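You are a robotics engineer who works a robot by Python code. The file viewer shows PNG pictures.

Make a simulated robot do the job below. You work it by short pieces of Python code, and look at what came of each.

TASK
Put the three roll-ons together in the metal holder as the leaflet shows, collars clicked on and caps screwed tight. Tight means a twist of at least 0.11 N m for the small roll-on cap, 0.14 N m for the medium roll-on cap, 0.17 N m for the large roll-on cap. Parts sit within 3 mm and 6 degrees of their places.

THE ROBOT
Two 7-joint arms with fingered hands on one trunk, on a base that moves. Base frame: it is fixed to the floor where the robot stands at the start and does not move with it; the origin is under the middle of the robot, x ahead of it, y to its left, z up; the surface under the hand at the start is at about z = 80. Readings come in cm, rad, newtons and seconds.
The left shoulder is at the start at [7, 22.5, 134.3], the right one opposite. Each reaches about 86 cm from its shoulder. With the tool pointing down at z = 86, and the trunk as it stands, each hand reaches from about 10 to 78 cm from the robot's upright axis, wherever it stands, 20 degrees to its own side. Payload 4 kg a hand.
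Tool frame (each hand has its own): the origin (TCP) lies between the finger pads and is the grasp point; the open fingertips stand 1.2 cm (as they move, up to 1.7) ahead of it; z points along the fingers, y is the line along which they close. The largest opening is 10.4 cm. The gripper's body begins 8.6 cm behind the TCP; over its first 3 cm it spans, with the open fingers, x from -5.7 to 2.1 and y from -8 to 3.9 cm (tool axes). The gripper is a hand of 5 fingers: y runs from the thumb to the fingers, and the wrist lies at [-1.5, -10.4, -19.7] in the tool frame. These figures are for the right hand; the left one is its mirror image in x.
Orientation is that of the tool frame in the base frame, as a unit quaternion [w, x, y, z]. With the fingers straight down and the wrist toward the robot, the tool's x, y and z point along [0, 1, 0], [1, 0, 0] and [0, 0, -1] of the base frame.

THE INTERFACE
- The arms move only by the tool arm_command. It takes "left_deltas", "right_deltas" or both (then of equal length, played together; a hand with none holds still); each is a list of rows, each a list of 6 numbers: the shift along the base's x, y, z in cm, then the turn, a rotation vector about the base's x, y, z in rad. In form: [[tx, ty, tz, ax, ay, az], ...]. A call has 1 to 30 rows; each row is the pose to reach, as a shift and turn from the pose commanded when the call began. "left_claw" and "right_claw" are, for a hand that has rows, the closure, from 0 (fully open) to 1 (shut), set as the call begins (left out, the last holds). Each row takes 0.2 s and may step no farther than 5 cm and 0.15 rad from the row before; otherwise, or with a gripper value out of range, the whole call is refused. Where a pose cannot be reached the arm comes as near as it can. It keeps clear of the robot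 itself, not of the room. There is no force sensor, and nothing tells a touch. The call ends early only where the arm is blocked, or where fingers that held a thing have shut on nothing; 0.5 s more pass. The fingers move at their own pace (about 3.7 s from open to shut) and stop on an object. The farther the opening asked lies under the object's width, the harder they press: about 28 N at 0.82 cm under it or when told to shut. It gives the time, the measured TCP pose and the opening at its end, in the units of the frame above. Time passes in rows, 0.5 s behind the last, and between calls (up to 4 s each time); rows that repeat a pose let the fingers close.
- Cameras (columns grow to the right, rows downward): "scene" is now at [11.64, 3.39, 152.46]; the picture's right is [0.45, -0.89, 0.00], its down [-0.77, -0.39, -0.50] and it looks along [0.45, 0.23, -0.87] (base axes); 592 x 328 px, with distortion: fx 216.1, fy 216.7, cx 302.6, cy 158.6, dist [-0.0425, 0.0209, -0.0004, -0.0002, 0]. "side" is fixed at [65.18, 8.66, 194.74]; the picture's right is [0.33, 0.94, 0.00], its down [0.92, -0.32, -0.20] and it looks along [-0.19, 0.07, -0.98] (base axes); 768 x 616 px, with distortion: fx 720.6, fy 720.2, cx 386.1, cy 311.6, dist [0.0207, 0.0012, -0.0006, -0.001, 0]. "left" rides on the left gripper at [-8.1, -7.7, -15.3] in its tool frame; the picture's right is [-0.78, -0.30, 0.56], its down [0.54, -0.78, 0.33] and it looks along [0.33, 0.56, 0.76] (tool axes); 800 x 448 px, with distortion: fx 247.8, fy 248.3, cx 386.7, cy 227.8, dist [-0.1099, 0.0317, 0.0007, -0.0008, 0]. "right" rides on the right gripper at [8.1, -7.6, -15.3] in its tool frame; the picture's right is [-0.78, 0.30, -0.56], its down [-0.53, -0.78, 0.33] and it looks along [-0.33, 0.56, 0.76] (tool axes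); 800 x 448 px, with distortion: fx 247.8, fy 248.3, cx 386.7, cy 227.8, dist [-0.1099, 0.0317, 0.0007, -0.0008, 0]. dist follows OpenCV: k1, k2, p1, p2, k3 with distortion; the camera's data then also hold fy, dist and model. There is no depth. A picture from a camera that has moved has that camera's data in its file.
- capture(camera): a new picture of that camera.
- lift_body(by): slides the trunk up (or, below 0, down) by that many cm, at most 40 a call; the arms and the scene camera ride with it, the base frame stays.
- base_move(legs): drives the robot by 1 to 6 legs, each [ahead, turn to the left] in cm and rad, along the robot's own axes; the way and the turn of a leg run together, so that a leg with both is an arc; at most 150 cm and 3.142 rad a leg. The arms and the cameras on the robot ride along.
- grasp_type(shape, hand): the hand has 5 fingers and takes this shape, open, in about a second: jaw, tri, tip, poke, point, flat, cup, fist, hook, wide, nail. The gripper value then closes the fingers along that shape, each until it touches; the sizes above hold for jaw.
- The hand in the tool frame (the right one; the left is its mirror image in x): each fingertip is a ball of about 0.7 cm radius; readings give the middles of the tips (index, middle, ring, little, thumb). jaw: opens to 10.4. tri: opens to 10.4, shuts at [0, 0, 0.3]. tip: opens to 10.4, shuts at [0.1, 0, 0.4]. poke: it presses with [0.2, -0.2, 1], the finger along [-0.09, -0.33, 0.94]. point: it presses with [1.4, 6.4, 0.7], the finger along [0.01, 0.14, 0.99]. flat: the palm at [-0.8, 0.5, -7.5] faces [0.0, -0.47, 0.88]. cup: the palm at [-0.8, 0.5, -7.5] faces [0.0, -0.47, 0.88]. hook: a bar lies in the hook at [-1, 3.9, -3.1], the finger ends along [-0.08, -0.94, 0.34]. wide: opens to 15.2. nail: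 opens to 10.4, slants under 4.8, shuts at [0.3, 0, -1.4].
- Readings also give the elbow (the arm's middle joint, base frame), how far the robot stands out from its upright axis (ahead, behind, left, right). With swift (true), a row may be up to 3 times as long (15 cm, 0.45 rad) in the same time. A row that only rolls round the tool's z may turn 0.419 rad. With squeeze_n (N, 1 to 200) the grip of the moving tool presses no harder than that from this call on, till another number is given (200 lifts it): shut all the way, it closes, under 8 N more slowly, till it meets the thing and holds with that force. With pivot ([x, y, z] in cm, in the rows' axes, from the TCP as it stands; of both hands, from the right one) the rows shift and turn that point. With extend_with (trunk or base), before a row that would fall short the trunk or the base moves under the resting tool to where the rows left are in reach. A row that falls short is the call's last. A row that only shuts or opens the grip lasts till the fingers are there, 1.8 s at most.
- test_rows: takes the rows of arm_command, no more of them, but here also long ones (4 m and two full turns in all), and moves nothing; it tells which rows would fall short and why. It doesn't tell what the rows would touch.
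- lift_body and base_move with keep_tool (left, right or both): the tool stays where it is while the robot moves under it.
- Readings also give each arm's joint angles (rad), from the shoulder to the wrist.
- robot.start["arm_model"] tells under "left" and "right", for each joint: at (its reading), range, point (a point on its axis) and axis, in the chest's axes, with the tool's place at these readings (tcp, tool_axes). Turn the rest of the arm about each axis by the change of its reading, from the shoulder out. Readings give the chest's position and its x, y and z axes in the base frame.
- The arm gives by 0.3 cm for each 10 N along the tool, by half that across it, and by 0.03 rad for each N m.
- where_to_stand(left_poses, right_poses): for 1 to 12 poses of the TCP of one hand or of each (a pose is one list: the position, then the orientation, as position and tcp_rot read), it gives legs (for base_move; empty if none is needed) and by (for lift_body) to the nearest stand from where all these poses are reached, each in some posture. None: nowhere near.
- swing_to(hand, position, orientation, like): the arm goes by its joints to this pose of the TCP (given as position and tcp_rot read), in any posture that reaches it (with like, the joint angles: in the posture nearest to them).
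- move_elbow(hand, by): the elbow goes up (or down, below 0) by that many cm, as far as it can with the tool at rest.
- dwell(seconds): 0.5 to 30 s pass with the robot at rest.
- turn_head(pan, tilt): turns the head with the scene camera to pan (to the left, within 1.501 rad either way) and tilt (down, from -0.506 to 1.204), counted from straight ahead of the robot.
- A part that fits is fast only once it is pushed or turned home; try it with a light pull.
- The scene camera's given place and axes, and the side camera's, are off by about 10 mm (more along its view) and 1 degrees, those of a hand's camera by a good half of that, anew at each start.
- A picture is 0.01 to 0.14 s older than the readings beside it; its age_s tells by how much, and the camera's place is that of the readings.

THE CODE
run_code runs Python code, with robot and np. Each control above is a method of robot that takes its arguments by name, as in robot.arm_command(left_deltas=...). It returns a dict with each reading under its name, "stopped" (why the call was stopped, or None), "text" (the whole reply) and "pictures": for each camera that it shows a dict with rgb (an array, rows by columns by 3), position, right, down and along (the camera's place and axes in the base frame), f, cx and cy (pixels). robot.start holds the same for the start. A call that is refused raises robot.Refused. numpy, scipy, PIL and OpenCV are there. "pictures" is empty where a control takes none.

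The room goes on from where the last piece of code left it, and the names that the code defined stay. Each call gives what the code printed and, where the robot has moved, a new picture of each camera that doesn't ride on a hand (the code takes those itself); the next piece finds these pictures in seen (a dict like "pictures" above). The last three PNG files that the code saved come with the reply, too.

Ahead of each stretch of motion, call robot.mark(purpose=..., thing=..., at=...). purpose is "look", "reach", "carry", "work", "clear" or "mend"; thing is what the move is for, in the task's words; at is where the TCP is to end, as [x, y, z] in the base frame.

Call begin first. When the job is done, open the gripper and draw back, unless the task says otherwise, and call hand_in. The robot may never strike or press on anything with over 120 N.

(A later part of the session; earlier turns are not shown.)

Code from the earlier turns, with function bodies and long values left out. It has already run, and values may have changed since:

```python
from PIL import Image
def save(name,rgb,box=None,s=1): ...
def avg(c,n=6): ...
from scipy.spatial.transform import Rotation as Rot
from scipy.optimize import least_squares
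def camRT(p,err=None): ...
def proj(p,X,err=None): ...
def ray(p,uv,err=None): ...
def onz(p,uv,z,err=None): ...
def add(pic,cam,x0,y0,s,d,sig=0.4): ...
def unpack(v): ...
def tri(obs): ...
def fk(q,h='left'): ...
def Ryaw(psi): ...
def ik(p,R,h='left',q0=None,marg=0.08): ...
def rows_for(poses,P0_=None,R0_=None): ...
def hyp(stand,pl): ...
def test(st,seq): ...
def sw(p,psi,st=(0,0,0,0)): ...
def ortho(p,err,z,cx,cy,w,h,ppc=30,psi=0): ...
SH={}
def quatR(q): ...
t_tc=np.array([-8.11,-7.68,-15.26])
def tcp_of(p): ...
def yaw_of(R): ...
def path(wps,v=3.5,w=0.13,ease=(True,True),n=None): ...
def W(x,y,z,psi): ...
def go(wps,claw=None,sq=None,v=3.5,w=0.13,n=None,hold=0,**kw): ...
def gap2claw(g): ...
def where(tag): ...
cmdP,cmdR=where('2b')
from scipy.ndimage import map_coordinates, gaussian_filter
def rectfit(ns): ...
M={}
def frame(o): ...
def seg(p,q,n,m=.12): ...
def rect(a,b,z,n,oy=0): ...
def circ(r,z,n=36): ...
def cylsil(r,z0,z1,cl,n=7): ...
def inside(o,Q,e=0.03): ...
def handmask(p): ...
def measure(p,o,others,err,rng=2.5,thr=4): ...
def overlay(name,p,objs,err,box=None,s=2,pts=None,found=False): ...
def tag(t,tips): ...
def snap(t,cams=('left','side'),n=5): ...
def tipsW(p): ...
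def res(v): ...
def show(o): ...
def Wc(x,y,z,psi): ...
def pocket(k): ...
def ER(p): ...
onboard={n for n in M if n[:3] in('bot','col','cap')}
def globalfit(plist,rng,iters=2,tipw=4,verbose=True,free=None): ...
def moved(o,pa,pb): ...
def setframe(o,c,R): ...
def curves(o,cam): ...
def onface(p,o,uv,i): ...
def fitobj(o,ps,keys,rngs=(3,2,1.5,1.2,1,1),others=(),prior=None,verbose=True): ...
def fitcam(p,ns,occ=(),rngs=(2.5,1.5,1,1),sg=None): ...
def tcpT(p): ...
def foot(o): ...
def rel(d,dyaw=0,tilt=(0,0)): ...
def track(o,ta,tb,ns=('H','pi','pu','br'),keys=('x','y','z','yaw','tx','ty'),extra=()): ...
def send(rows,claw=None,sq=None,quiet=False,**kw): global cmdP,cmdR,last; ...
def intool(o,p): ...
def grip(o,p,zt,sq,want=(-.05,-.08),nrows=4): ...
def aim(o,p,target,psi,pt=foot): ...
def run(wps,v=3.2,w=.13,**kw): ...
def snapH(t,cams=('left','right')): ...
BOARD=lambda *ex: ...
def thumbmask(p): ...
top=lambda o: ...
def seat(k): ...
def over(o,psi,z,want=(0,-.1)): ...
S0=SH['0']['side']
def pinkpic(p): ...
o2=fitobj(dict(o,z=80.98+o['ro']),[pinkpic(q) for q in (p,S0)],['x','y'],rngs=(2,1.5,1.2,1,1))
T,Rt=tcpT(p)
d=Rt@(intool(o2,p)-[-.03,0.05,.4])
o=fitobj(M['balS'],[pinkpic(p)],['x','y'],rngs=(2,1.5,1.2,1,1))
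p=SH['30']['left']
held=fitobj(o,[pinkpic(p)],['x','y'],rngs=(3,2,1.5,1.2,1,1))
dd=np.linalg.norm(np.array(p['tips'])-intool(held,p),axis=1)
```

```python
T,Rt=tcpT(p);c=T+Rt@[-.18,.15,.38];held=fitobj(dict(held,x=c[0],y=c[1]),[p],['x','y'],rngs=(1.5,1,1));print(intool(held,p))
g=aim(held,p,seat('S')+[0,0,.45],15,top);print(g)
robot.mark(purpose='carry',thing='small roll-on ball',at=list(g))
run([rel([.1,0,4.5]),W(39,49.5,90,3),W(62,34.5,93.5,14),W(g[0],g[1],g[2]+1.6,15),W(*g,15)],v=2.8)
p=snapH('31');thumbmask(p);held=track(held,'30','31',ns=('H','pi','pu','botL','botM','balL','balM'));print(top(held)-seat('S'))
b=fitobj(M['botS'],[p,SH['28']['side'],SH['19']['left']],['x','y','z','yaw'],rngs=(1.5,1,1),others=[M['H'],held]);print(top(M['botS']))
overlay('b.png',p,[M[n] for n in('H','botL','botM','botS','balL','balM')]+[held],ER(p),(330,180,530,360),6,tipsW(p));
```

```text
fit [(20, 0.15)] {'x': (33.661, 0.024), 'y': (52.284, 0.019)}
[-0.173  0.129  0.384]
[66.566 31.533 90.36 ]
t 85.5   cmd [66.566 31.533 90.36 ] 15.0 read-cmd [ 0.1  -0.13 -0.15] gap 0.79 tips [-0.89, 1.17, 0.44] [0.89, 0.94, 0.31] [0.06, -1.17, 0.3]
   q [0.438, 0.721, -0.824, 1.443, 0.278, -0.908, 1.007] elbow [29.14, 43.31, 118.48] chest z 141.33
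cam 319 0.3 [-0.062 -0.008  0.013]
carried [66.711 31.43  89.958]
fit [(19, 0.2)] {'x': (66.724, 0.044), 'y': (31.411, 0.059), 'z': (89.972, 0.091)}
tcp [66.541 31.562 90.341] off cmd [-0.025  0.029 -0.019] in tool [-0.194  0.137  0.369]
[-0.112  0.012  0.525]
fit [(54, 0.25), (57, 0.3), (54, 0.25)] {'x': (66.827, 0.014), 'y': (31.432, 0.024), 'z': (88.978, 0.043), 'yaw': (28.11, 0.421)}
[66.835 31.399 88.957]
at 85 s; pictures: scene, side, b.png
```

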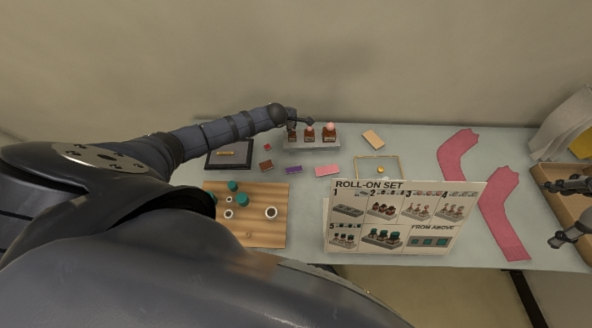

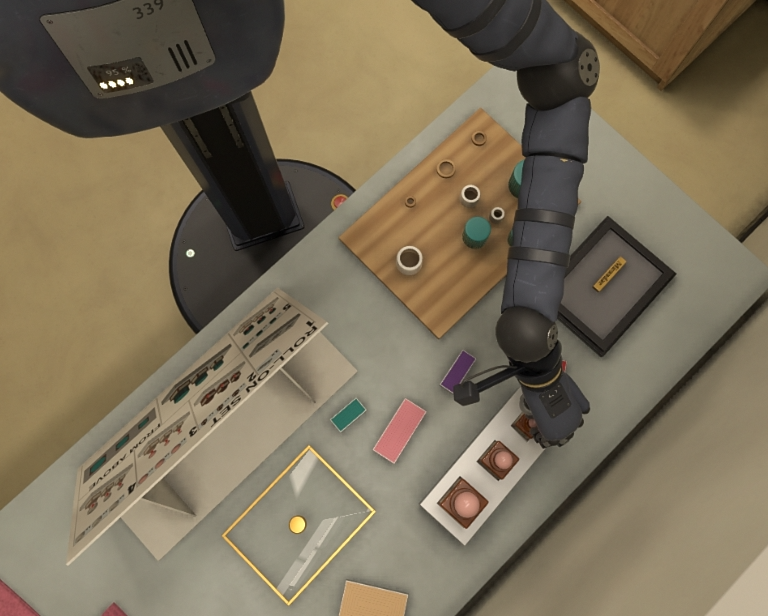

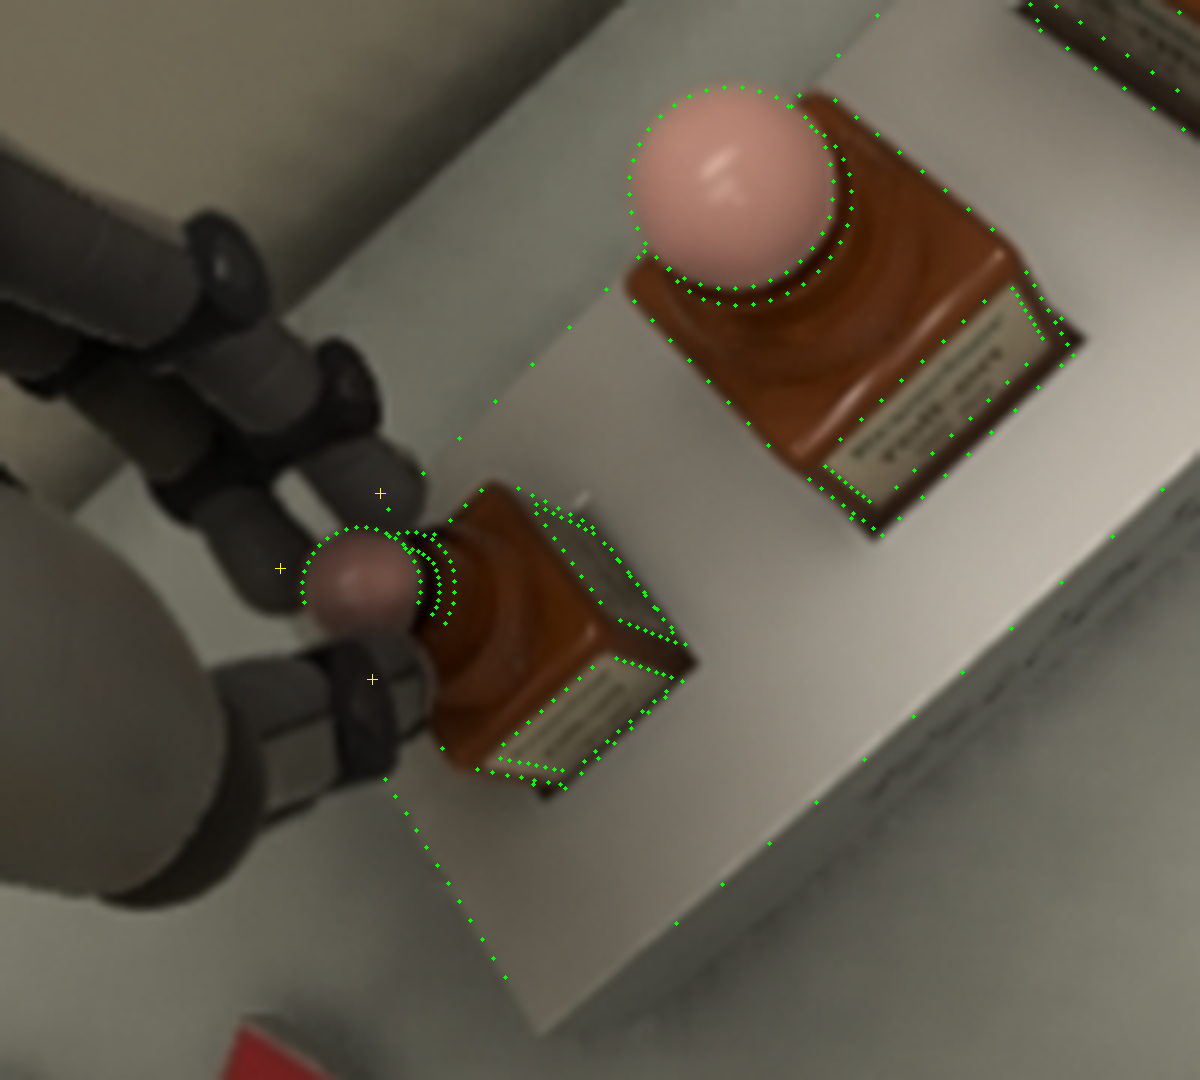

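```python
M['botS']=b
d=seat('S')-top(held)+[-.03,0,.06]
go([rel(d)],n=3,quiet=True)
ALLH=('H','pi','pu','botL','botM','balL','balM')
p=snapH('32');thumbmask(p);held=track(held,'31','32',ns=ALLH);e=top(held)-seat('S');print(e)
assert np.linalg.norm(e[:2])<.17 and e[2]<.2
robot.mark(purpose='clear',thing='small roll-on ball',at=[66.7,31.5,93])
send([[0]*6],claw=gap2claw(3.2),quiet=True)
p=snapH('33');thumbmask(p);fitcam(p,ALLH,[held])
s_=seat('S');M['balS']=fitobj(dict(held,x=s_[0],y=s_[1],z=s_[2]),[p],['x','y','z'],prior=dict(x=.05,y=.05));print(top(M['balS'])-seat('S'))
overlay('b.png',p,[M[n] for n in('H','botL','botM','botS','balL','balM','balS')],ER(p),(330,100,730,400),3.5,tipsW(p));
```

```text
t 86.3   cmd [66.64  31.555 89.916] 15.0 read-cmd [0.17 0.03 0.01] gap 0.67 tips [-0.89, 1.17, 0.44] [0.89, 0.94, 0.31] [0.01, -1.18, 0.28]
cam 297 0.3 [-0.085 -0.016  0.033]
carried [66.907 31.483 89.563]
fit [(20, 0.2)] {'x': (66.883, 0.044), 'y': (31.456, 0.059), 'z': (89.57, 0.091)}
tcp [66.723 31.636 89.931] off cmd [0.083 0.081 0.015] in tool [-0.215  0.107  0.362]
[0.056 0.023 0.102]
t 88.0   cmd [66.64  31.555 89.916] 15.0 read-cmd [0.17 0.03 0.  ] gap 2.92 tips [-0.84, 2.29, 0.41] [0.86, 2.39, 0.38] [0.1, -2.38, 0.35]
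cam 294 0.3 [-0.074 -0.014  0.035]
fit [(36, 0.1)] {'x': (66.832, 0.025), 'y': (31.419, 0.042), 'z': (89.539, 0.07)}
[ 0.005 -0.013  0.071]
at 88 s; pictures: scene, side, b.png
```

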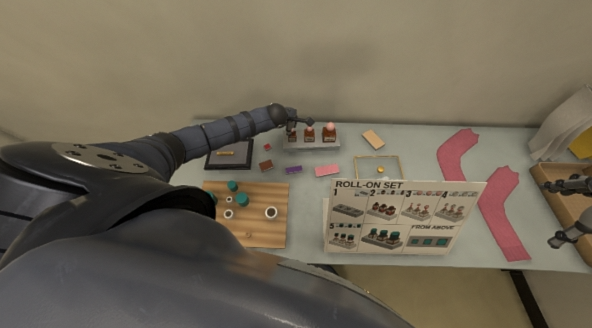

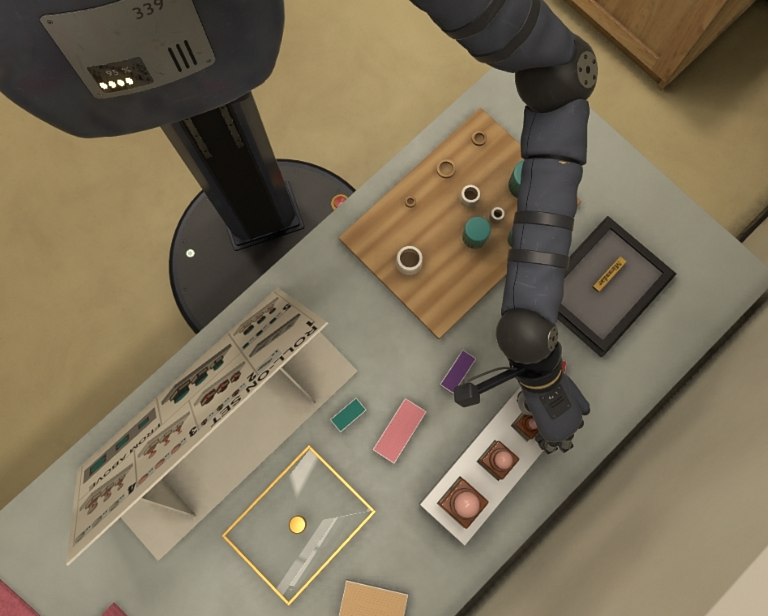

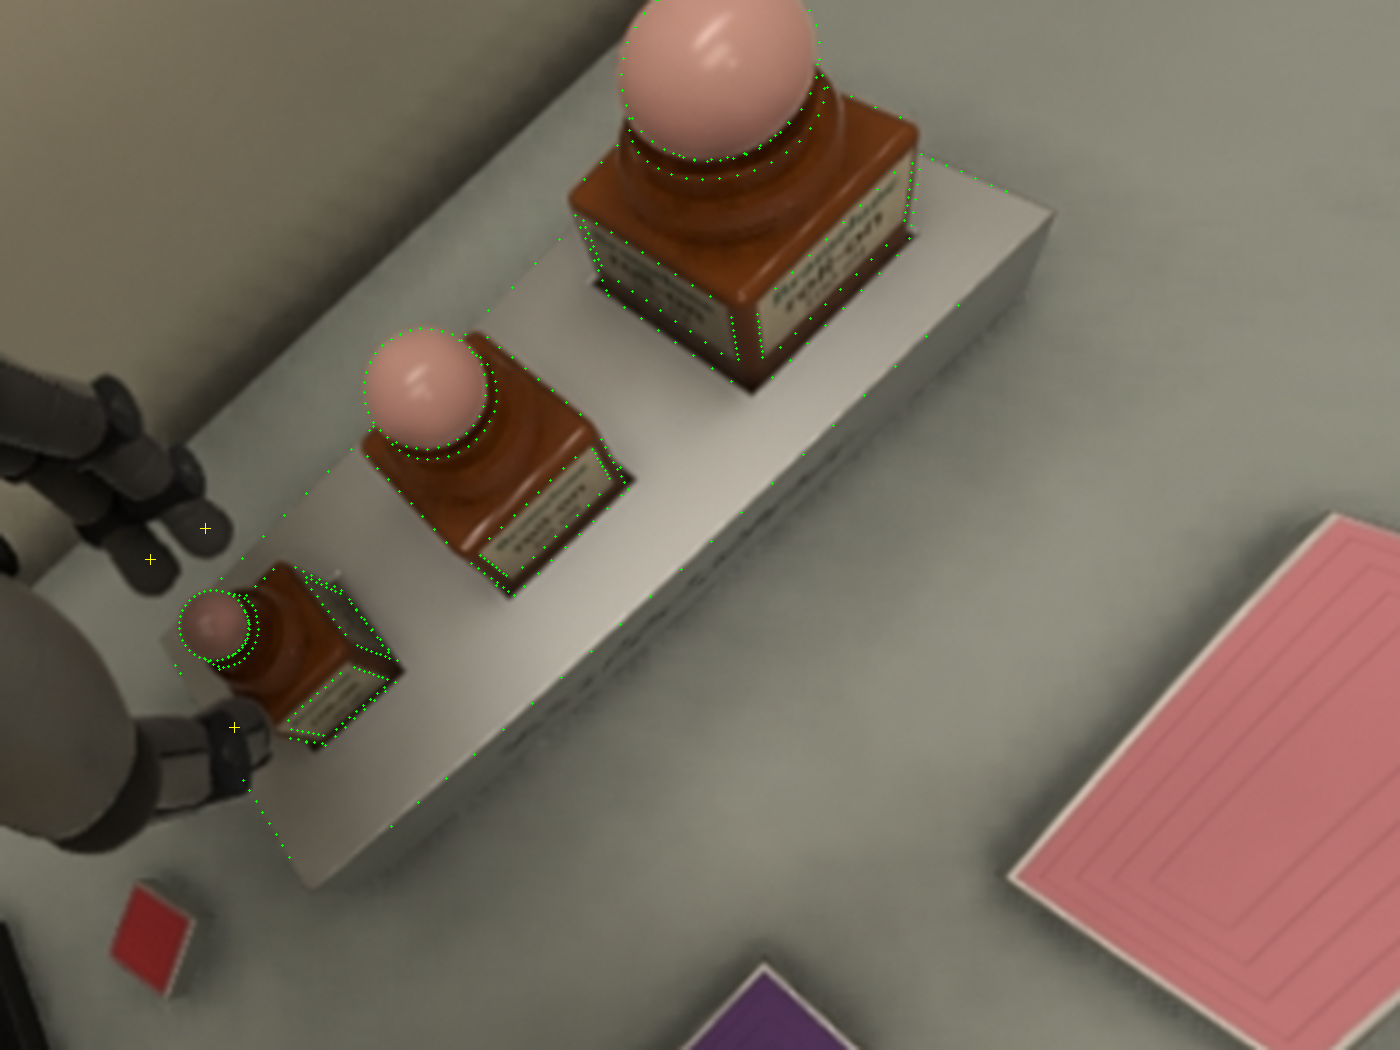

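```python
_curves2=curves
def curves(o,cam):
    if o['type']=='collar' and 'rb' in o:
        c,R=frame(o);cl=(cam-c)@R
        L=[circ(o['ro'],0),circ(o['ri'],0),circ(o['rb'],-o['h'])]+cylsil(o['rb'],-.3,-o['h'],cl,10)
        return np.concatenate([l[0] for l in L])@R.T+c,np.concatenate([l[1] for l in L])@R.T
    return _curves2(o,cam)
for k,ts in dict(L=['3','4','11','12','20'],M=['4','20','24','28','29'],S=['11','20','24','28','29']).items():
    n='col'+k;M[n]=fitobj(dict(M[n],rb=M[n]['ro']+.07),[SH[t]['left'] for t in ts]+[S0],['x','y','z','ro','ri','rb'],rngs=(1.5,1.2,1,1),others=[M[c] for c in onboard if c!=n]);M[n]['h']=M[n]['z']-80.97
a=overlay(None,SH['12']['left'],[M['colL']],ER(SH['12']['left']),(430,185,530,275),7)
b=overlay(None,SH['29']['left'],[M['colS'],M['colM']],ER(SH['29']['left']),(500,160,700,290),5)
Image.fromarray(a).save('a.png');Image.fromarray(b).save('b.png')
q=SH['18']['left'];bl=M['botL']
pts=np.concatenate([circ(1.8,-.8,24)[0],circ(2.15,-.8,24)[0],circ(2.15,-2.1,24)[0]])+top(bl)
overlay('c.png',q,[],ER(q),(500,60,680,200),7,pts);
```

```text
fit [(100, 0.1), (107, 0.2), (102, 0.1), (104, 0.1), (102, 0.1), (95, 0.1)] {'x': (35.618, 0.004), 'y': (23.456, 0.004), 'z': (83.863, 0.007), 'ro': (2.031, 0.004), 'ri': (1.582, 0.004), 'rb': (2.171, 0.005)}
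fit [(107, 0.2), (55, 0.2), (101, 0.1), (103, 0.2), (94, 0.2), (85, 0.1)] {'x': (28.409, 0.003), 'y': (36.847, 0.003), 'z': (83.353, 0.006), 'ro': (1.528, 0.003), 'ri': (1.127, 0.003), 'rb': (1.663, 0.005)}
fit [(55, 0.2), (101, 0.2), (106, 0.1), (101, 0.1), (99, 0.2), (91, 0.1)] {'x': (32.992, 0.005), 'y': (39.946, 0.004), 'z': (82.896, 0.008), 'ro': (1.081, 0.004), 'ri': (0.703, 0.004), 'rb': (1.217, 0.007)}
at 88 s; pictures: a.png, b.png, c.png
```

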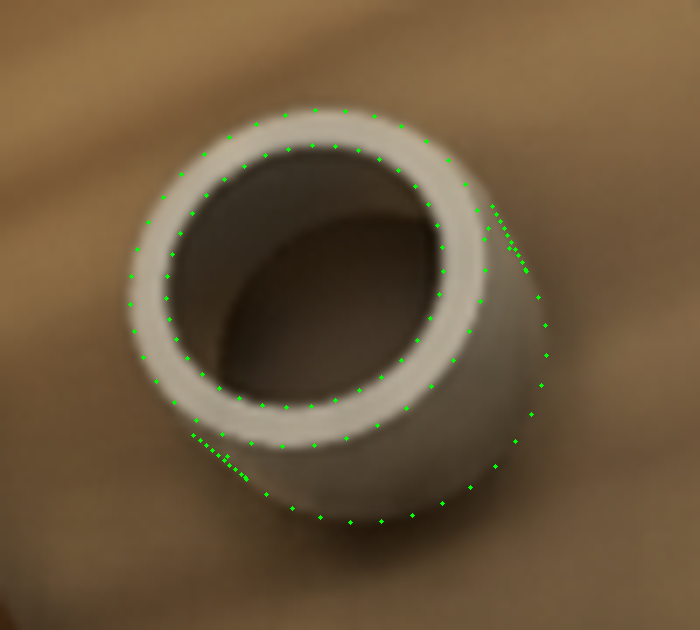

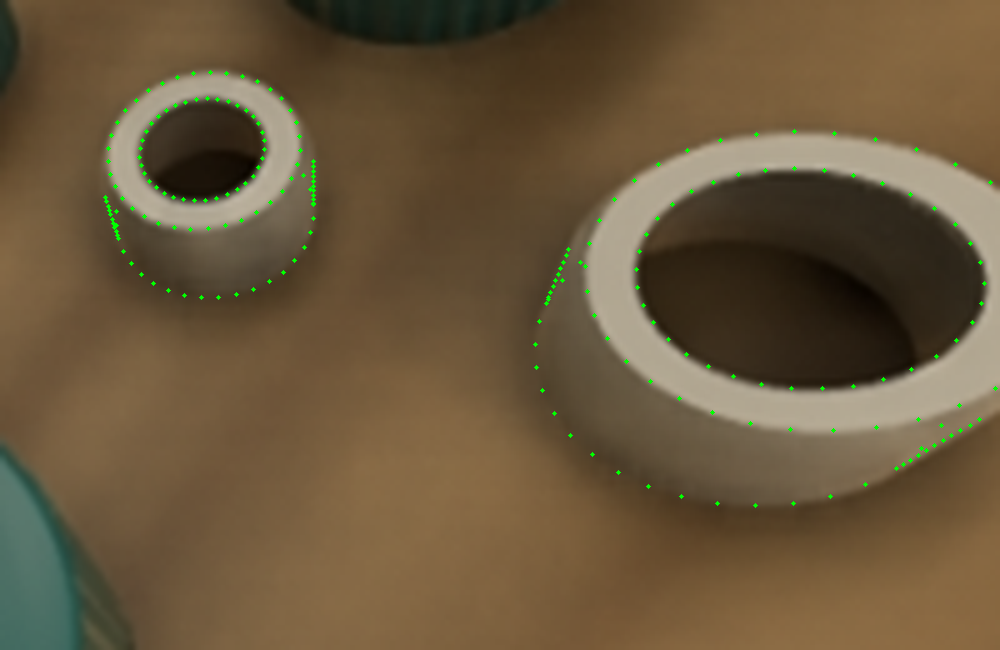

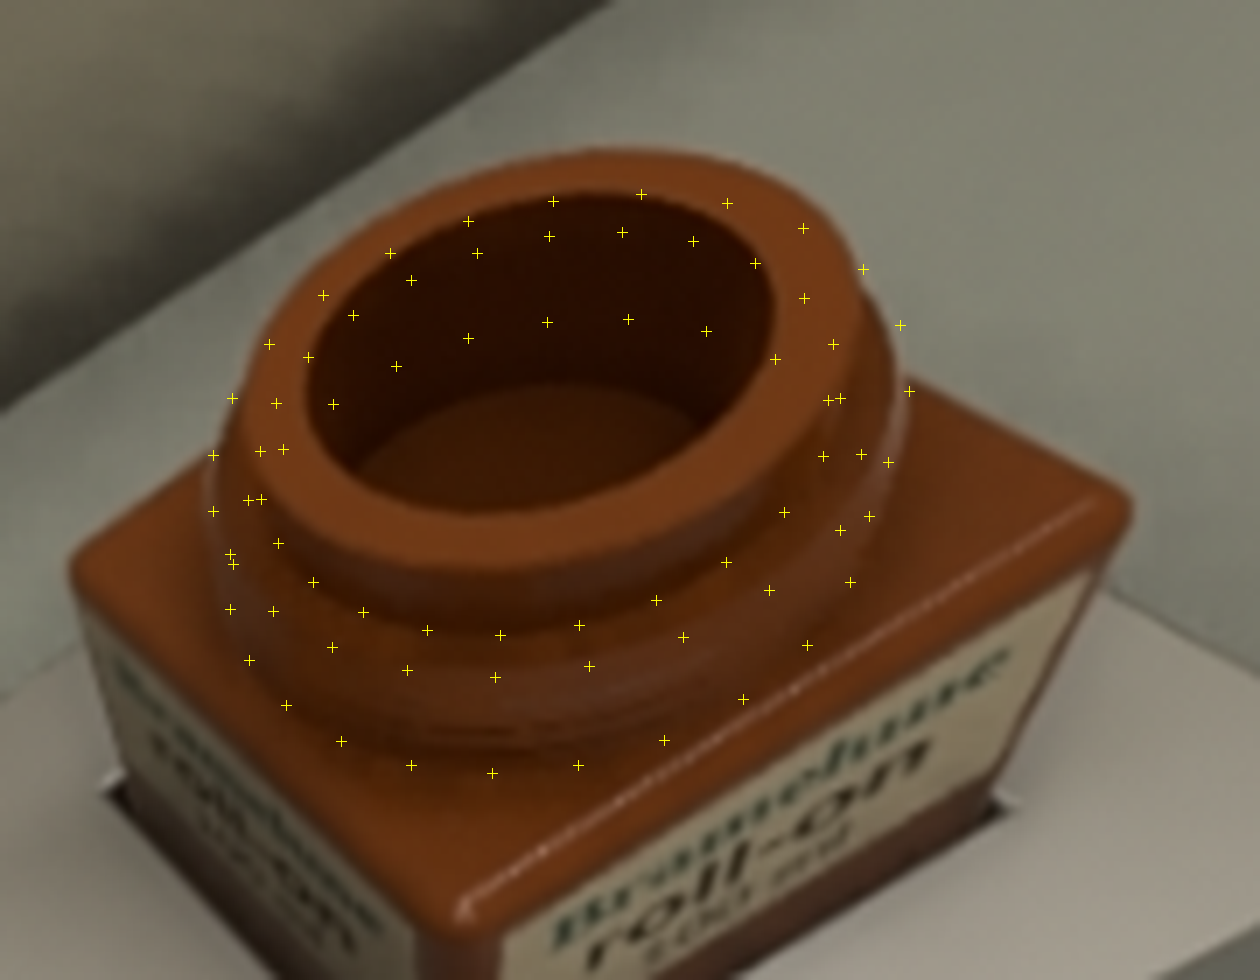

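```python
o=M['colL'];off=np.array([.1,-.03,-.12]);g=over(o,25,82.95)
robot.mark(purpose='reach',thing='large roll-on collar',at=list(g))
rows=path([rel([0,0,3.2]),W(61,31,94,17),W(48,28.5,93.5,23),W(38.5,24.8,90.5,25),W(g[0],g[1],86.5,25),W(*g,25)],3.2)
LEAF=np.array([46.6,7.6,105.5]);LEAFB=np.array([35,2.3,80.5]);LEAFR=np.array([63.6,-30,105.5])
def leafgap(rows):
    m=99;s=np.linspace(0,1,40)[:,None];ed=np.r_[LEAF+s*(LEAFB-LEAF),LEAF+s*(LEAFR-LEAF)]
    for r in rows:
        R=Rot.from_rotvec(r[3:]).as_matrix()@cmdR
        for q,rad in [(t_tc,3),([1.5,-10.4,-19.7],5)]: m=min(m,np.linalg.norm(ed-(cmdP+r[:3]+R@q),axis=1).min()-rad)
    return m
print(leafgap(rows));assert leafgap(rows)>3
assert robot.test_rows(left_deltas=rows)['text'].startswith('every')
send(rows,claw=gap2claw(6.2))
snap('34');p=SH['34']['left'];fitcam(p,BOARD());print(tcpT(p)[0]-cmdP,intool(o,p))
overlay('a.png',p,list(M.values()),ER(p),(300,180,520,380),5,tipsW(p));
```

```text
8.139035897736244
t 91.8   cmd [35.608 23.528 83.07 ] 25.0 read-cmd [ 0.51 -0.11 -0.05] gap 6.36 tips [-0.93, 3.67, 0.4] [0.9, 3.67, 0.4] [-0.03, -3.96, 0.31]
   q [-0.262, 0.759, -0.944, 1.929, -0.504, -1.19, 1.761] elbow [11.37, 44.32, 116.67] chest z 141.34
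cam 188 0.2 [-0.045  0.046  0.01 ]
[ 0.32  -0.132 -0.154] [ 0.183 -0.254 -0.948]
at 92 s; pictures: scene, side, a.png
```

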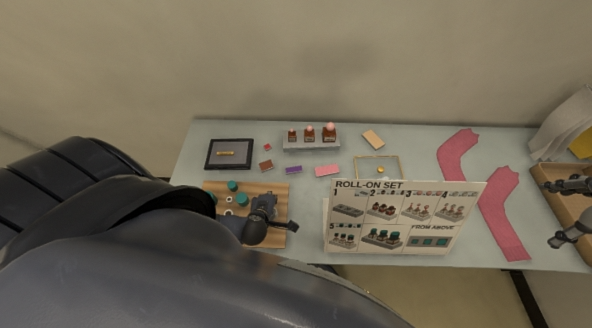

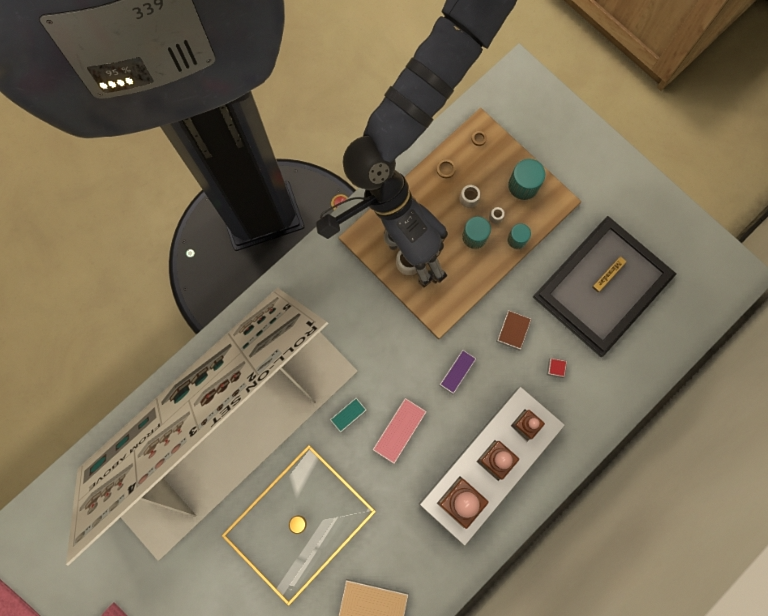

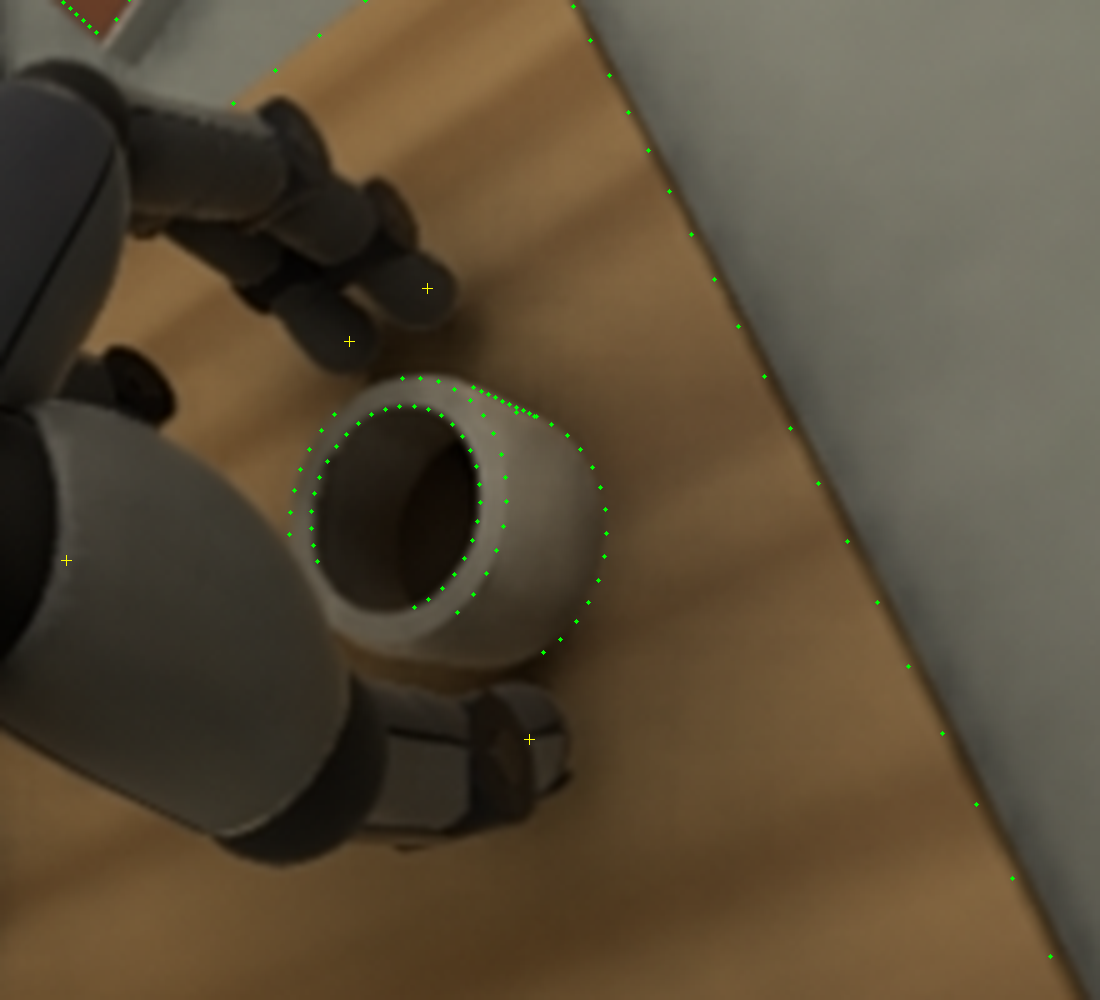

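```python
grip(o,p,-.95,28,want=(-.03,-.06))
snap('35');p=SH['35']['left'];fitcam(p,BOARD('colL'));thumbmask(p)
held=fitobj(o,[p],['x','y','z','tx','ty'],rngs=(2,1.5,1,1,1),prior=dict(z=.05,tx=.05,ty=.05));print(intool(held,p),(foot(held)-tcpT(p)[0])@tcpT(p)[1])
overlay('a.png',p,[held],ER(p),(330,210,470,350),7,tipsW(p));
```

```text
t 93.0   cmd [35.342 23.639 83.067] 25.0 read-cmd [ 0.22 -0.09 -0.11] gap 3.42 tips [-0.94, 2.23, 0.48] [0.88, 2.21, 0.45] [0.02, -3.11, 0.4]
cam 111 0.2 [-0.019  0.034 -0.022]
fit [(28, 0.2)] {'x': (35.691, 0.025), 'y': (23.515, 0.038), 'z': (83.864, 0.047), 'tx': (0.013, 0.018), 'ty': (0.003, 0.02)}
[-0.065  0.149 -0.865] [-0.024  0.156  2.028]
at 93 s; pictures: scene, side, a.png
```

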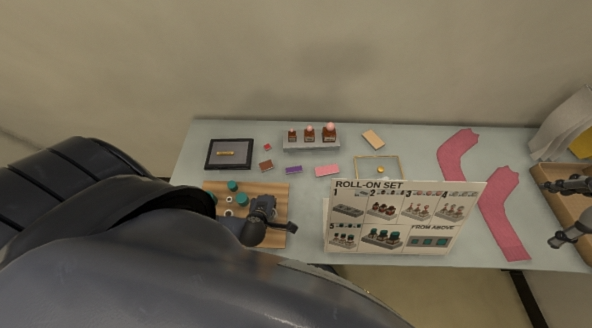

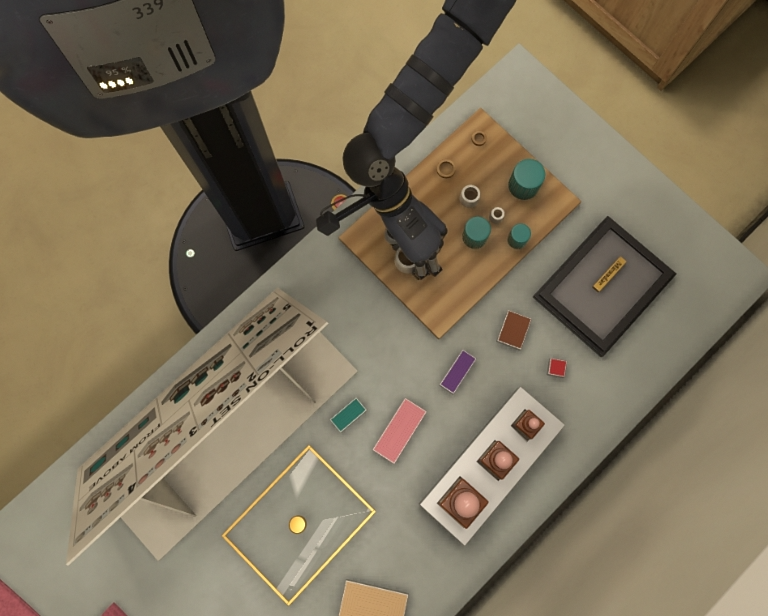

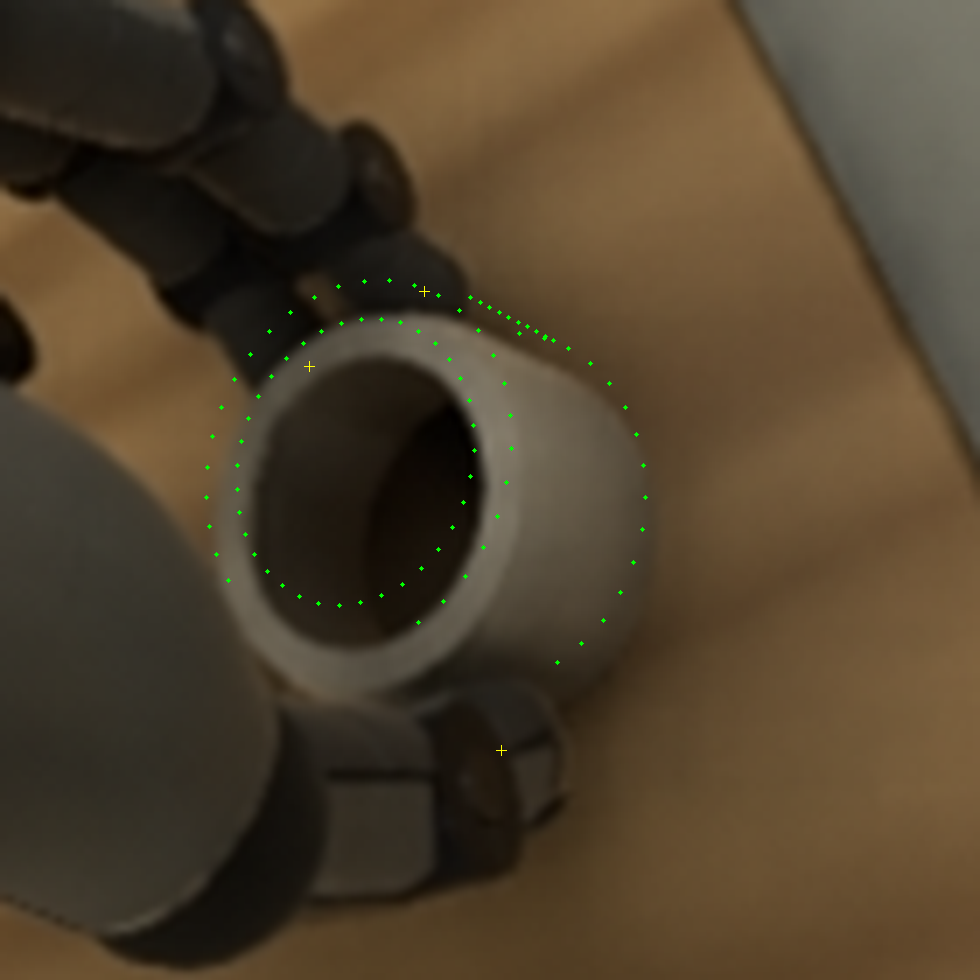

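```python
def fromtips(o,p):
    t=np.array(p['tips'])[[0,1,4]];r=o.get('rb',o['ro'])+.6
    c=least_squares(lambda c:np.r_[np.linalg.norm(t[:,:2]-c,axis=1)-r,.3*(c[0]-t[:,0].mean())],[0,0]).x
    T,Rt=tcpT(p);w=T+Rt@np.r_[c,0];return dict(o,x=w[0],y=w[1])
held=fitobj(fromtips(o,p),[p],['x','y','z','tx','ty'],rngs=(2,1.5,1,1,1),prior=dict(z=.05,tx=.05,ty=.05));print(intool(held,p),(foot(held)-tcpT(p)[0])@tcpT(p)[1])
overlay('a.png',p,[held],ER(p),(330,210,470,350),7,tipsW(p));
```

```text
fit [(70, 0.1)] {'x': (35.237, 0.018), 'y': (23.345, 0.033), 'z': (83.862, 0.046), 'tx': (-0.002, 0.009), 'ty': (-0.003, 0.01)}
[-0.026 -0.335 -0.864] [-0.031 -0.33   2.029]
at 93 s; pictures: a.png
```

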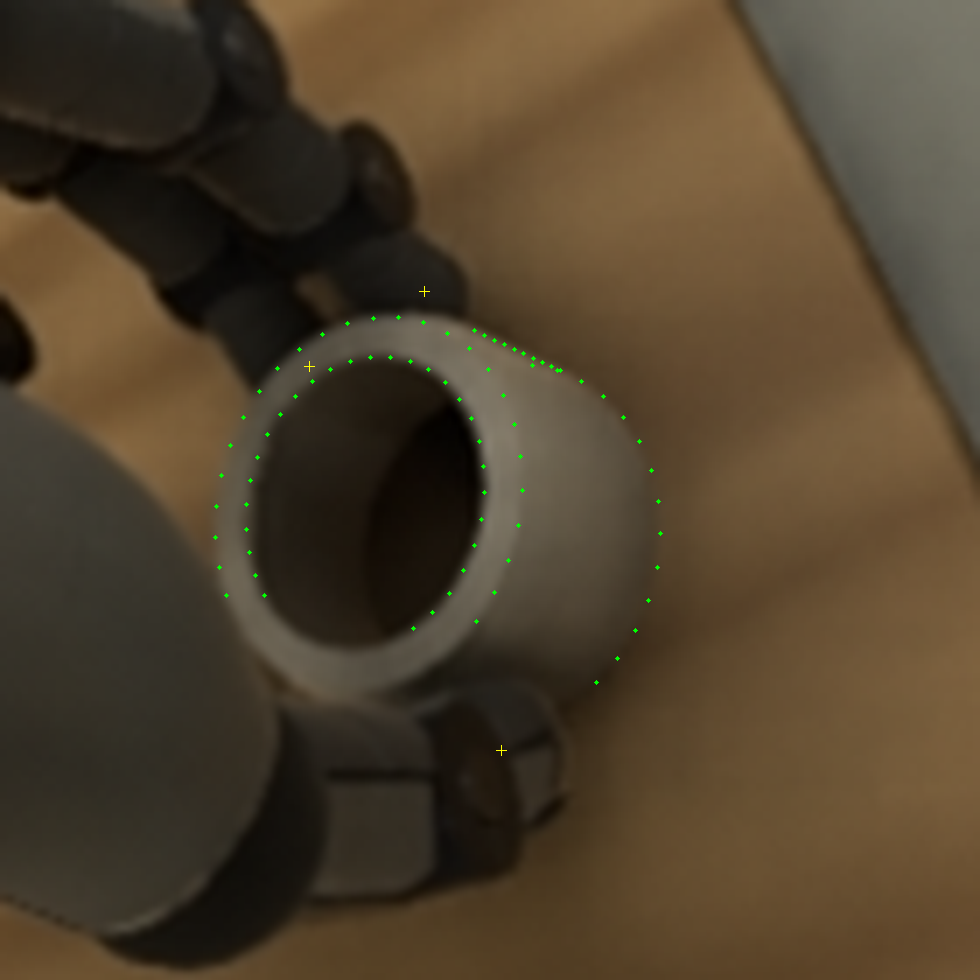

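```python
onboard.discard('colL')
OFFH=np.array([.05,0,-.05])
g=aim(held,p,top(M['botL'])+[0,0,2.1],25);print(g)
robot.mark(purpose='carry',thing='large roll-on collar',at=[g[0],g[1],g[2]-2.9])
wps=[rel([.1,0,4]),W(41,25,92,25),W(50,25,96,25),W(69,19.5,98,25),W(g[0],g[1],g[2]+2,25),W(*g,25)]
print(leafgap(path(wps,3.2)));assert leafgap(path(wps,3.2))>3
run(wps)
p=snapH('36');thumbmask(p);held=track(held,'35','36',ns=('H','pi','pu','botL'));print(foot(held)-top(M['botL']))
b=fitobj(M['botL'],[p,SH['35']['side'],SH['33']['left']],['x','y','z','yaw'],rngs=(1.5,1,1),others=[M['H'],held,M['balL']]);print(top(M['botL']))
overlay('a.png',p,[M['H'],M['botL'],held],ER(p),(320,200,490,350),7,tipsW(p));
p2=SH['36']['right'];overlay('b.png',p2,[M['H'],M['botL'],held],ER(p2),(0,0,160,110),5);
```

```text
[74.471 18.119 94.162]
5.888253222955214
t 97.0   cmd [74.471 18.119 94.162] 25.0 read-cmd [ 0.24 -0.09  0.02] gap 2.74 tips [-0.85, 2.21, 0.39] [1.0, 2.05, 0.44] [-0.01, -2.76, 0.25]
   q [0.677, 0.297, -0.838, 1.176, 0.089, -1.197, 1.141] elbow [37.95, 30.95, 117.22] chest z 141.3
cam 161 0.2 [-0.031  0.051 -0.022]
carried [74.341 17.958 95.043]
fit [(70, 0.2)] {'x': (74.465, 0.021), 'y': (17.984, 0.04), 'z': (95.062, 0.058), 'tx': (0.008, 0.008), 'ty': (-0.001, 0.01)}
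tcp [74.633 18.121 94.179] off cmd [0.162 0.003 0.017] in tool [-0.055 -0.212 -0.882]
[0.233 0.057 2.186]
fit [(78, 0.2), (12, 0.2), (85, 0.3)] {'x': (74.275, 0.01), 'y': (17.984, 0.007), 'z': (89.991, 0.02), 'yaw': (29.084, 0.191)}
[74.235 17.951 89.982]
at 97 s; pictures: scene, side, a.png, b.png
```

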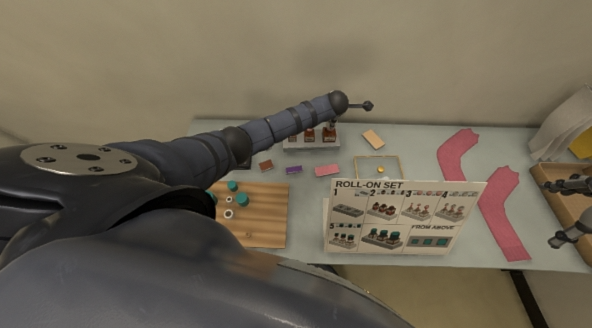

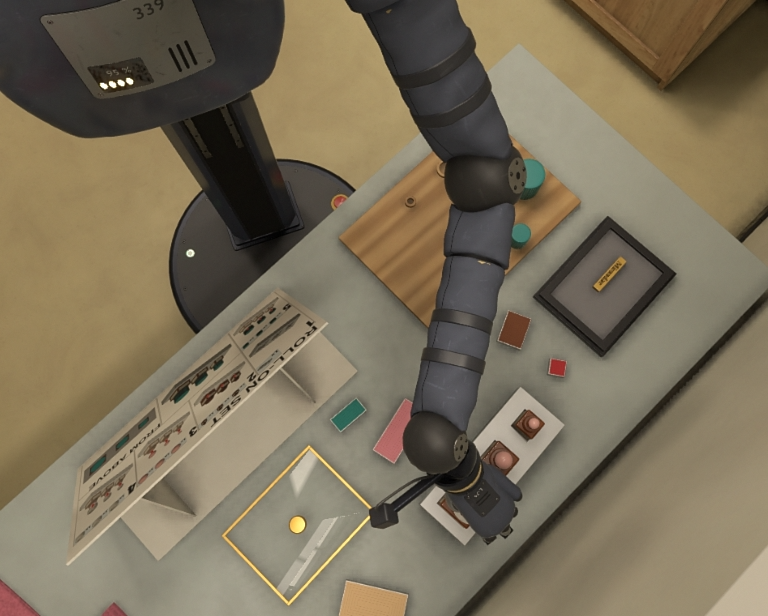

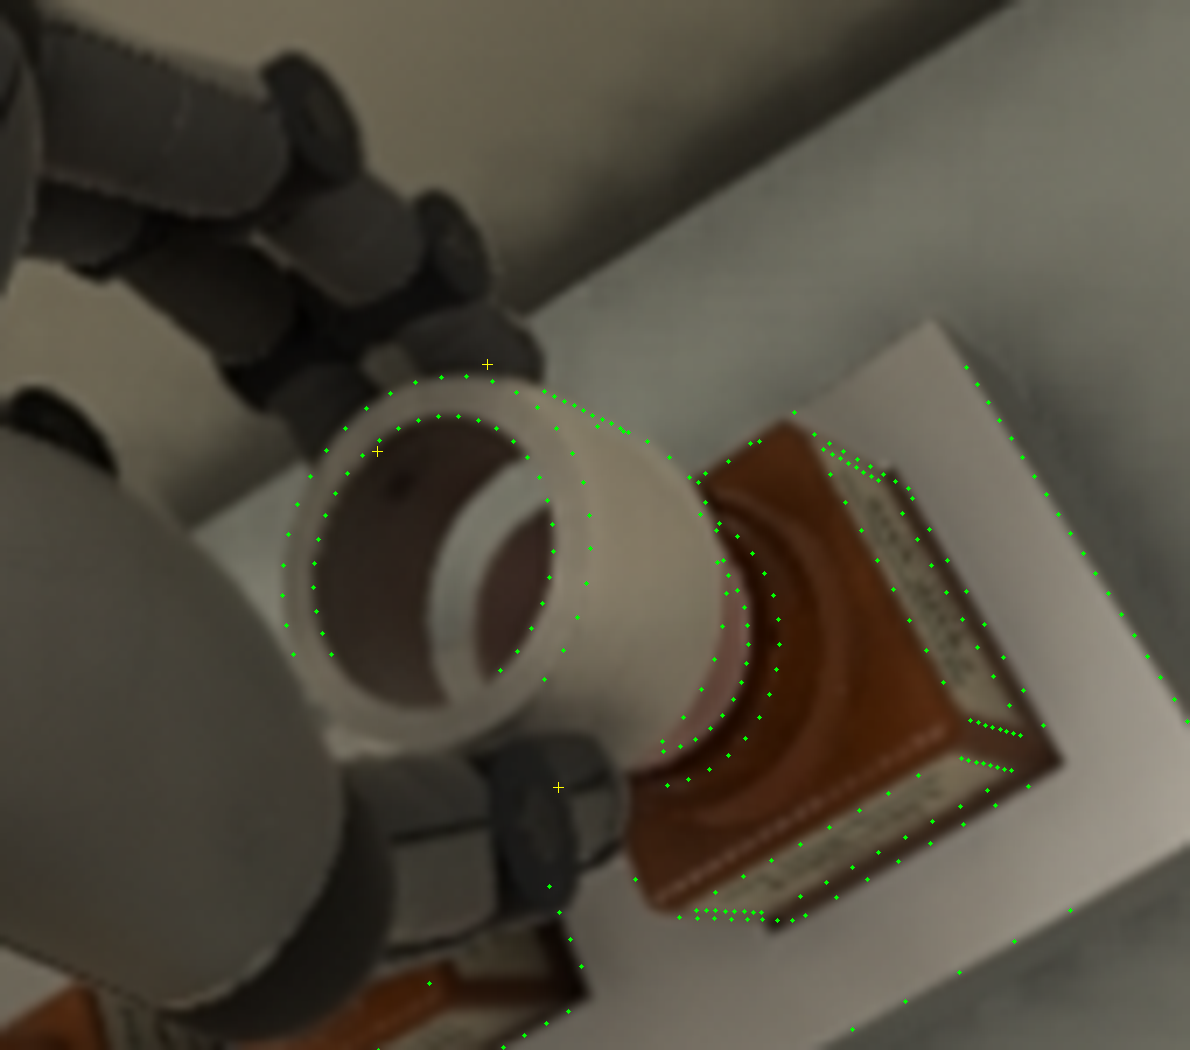

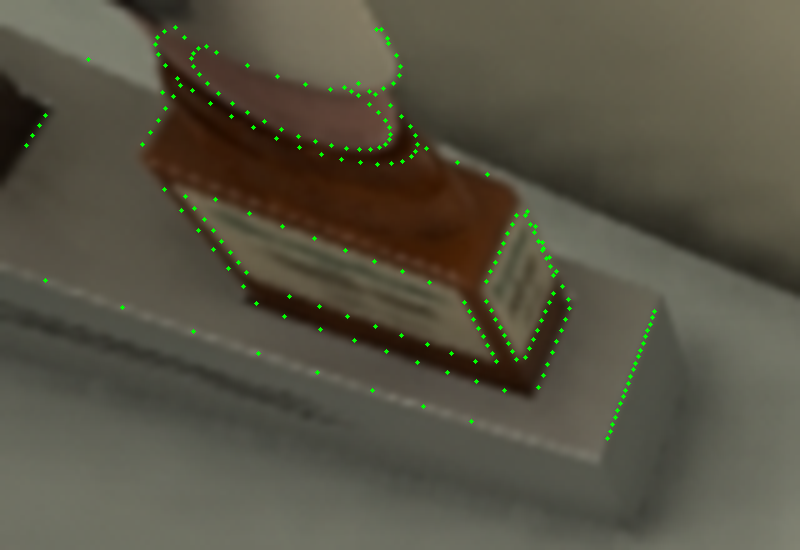

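```python
M['botL']=dict(b,x=74.26,y=17.975)
d=top(M['botL'])+[0,0,.25]-foot(held)
go([rel([d[0]*.85,d[1],-.5]),rel([d[0]*.85,d[1],d[2]])],v=.8,quiet=True)
p=snapH('37');thumbmask(p);held=track(held,'36','37',ns=('H','pi','pu','botL'));print(foot(held)-top(M['botL']))
overlay('a.png',p,[M['H'],M['botL'],held,M['balL']],ER(p),(320,200,490,350),6,tipsW(p));
p2=SH['37']['right'];overlay('b.png',p2,[M['H'],M['botL'],held],ER(p2),(0,0,160,110),5);
```

```text
t 98.5   cmd [74.294 18.085 92.234] 25.0 read-cmd [ 0.28 -0.08  0.11] gap 2.74 tips [-0.85, 2.21, 0.39] [1.0, 2.05, 0.44] [-0.01, -2.76, 0.25]
cam 169 0.15 [-0.015 -0.028 -0.009]
carried [74.273 17.904 93.11 ]
fit [(70, 0.2)] {'x': (74.271, 0.02), 'y': (17.893, 0.037), 'z': (93.118, 0.055), 'tx': (0.014, 0.007), 'ty': (0.002, 0.009)}
tcp [74.443 18.043 92.228] off cmd [ 0.149 -0.043 -0.006] in tool [-0.065 -0.219 -0.89 ]
[ 0.007 -0.04   0.234]
at 98 s; pictures: scene, side, a.png, b.png
```

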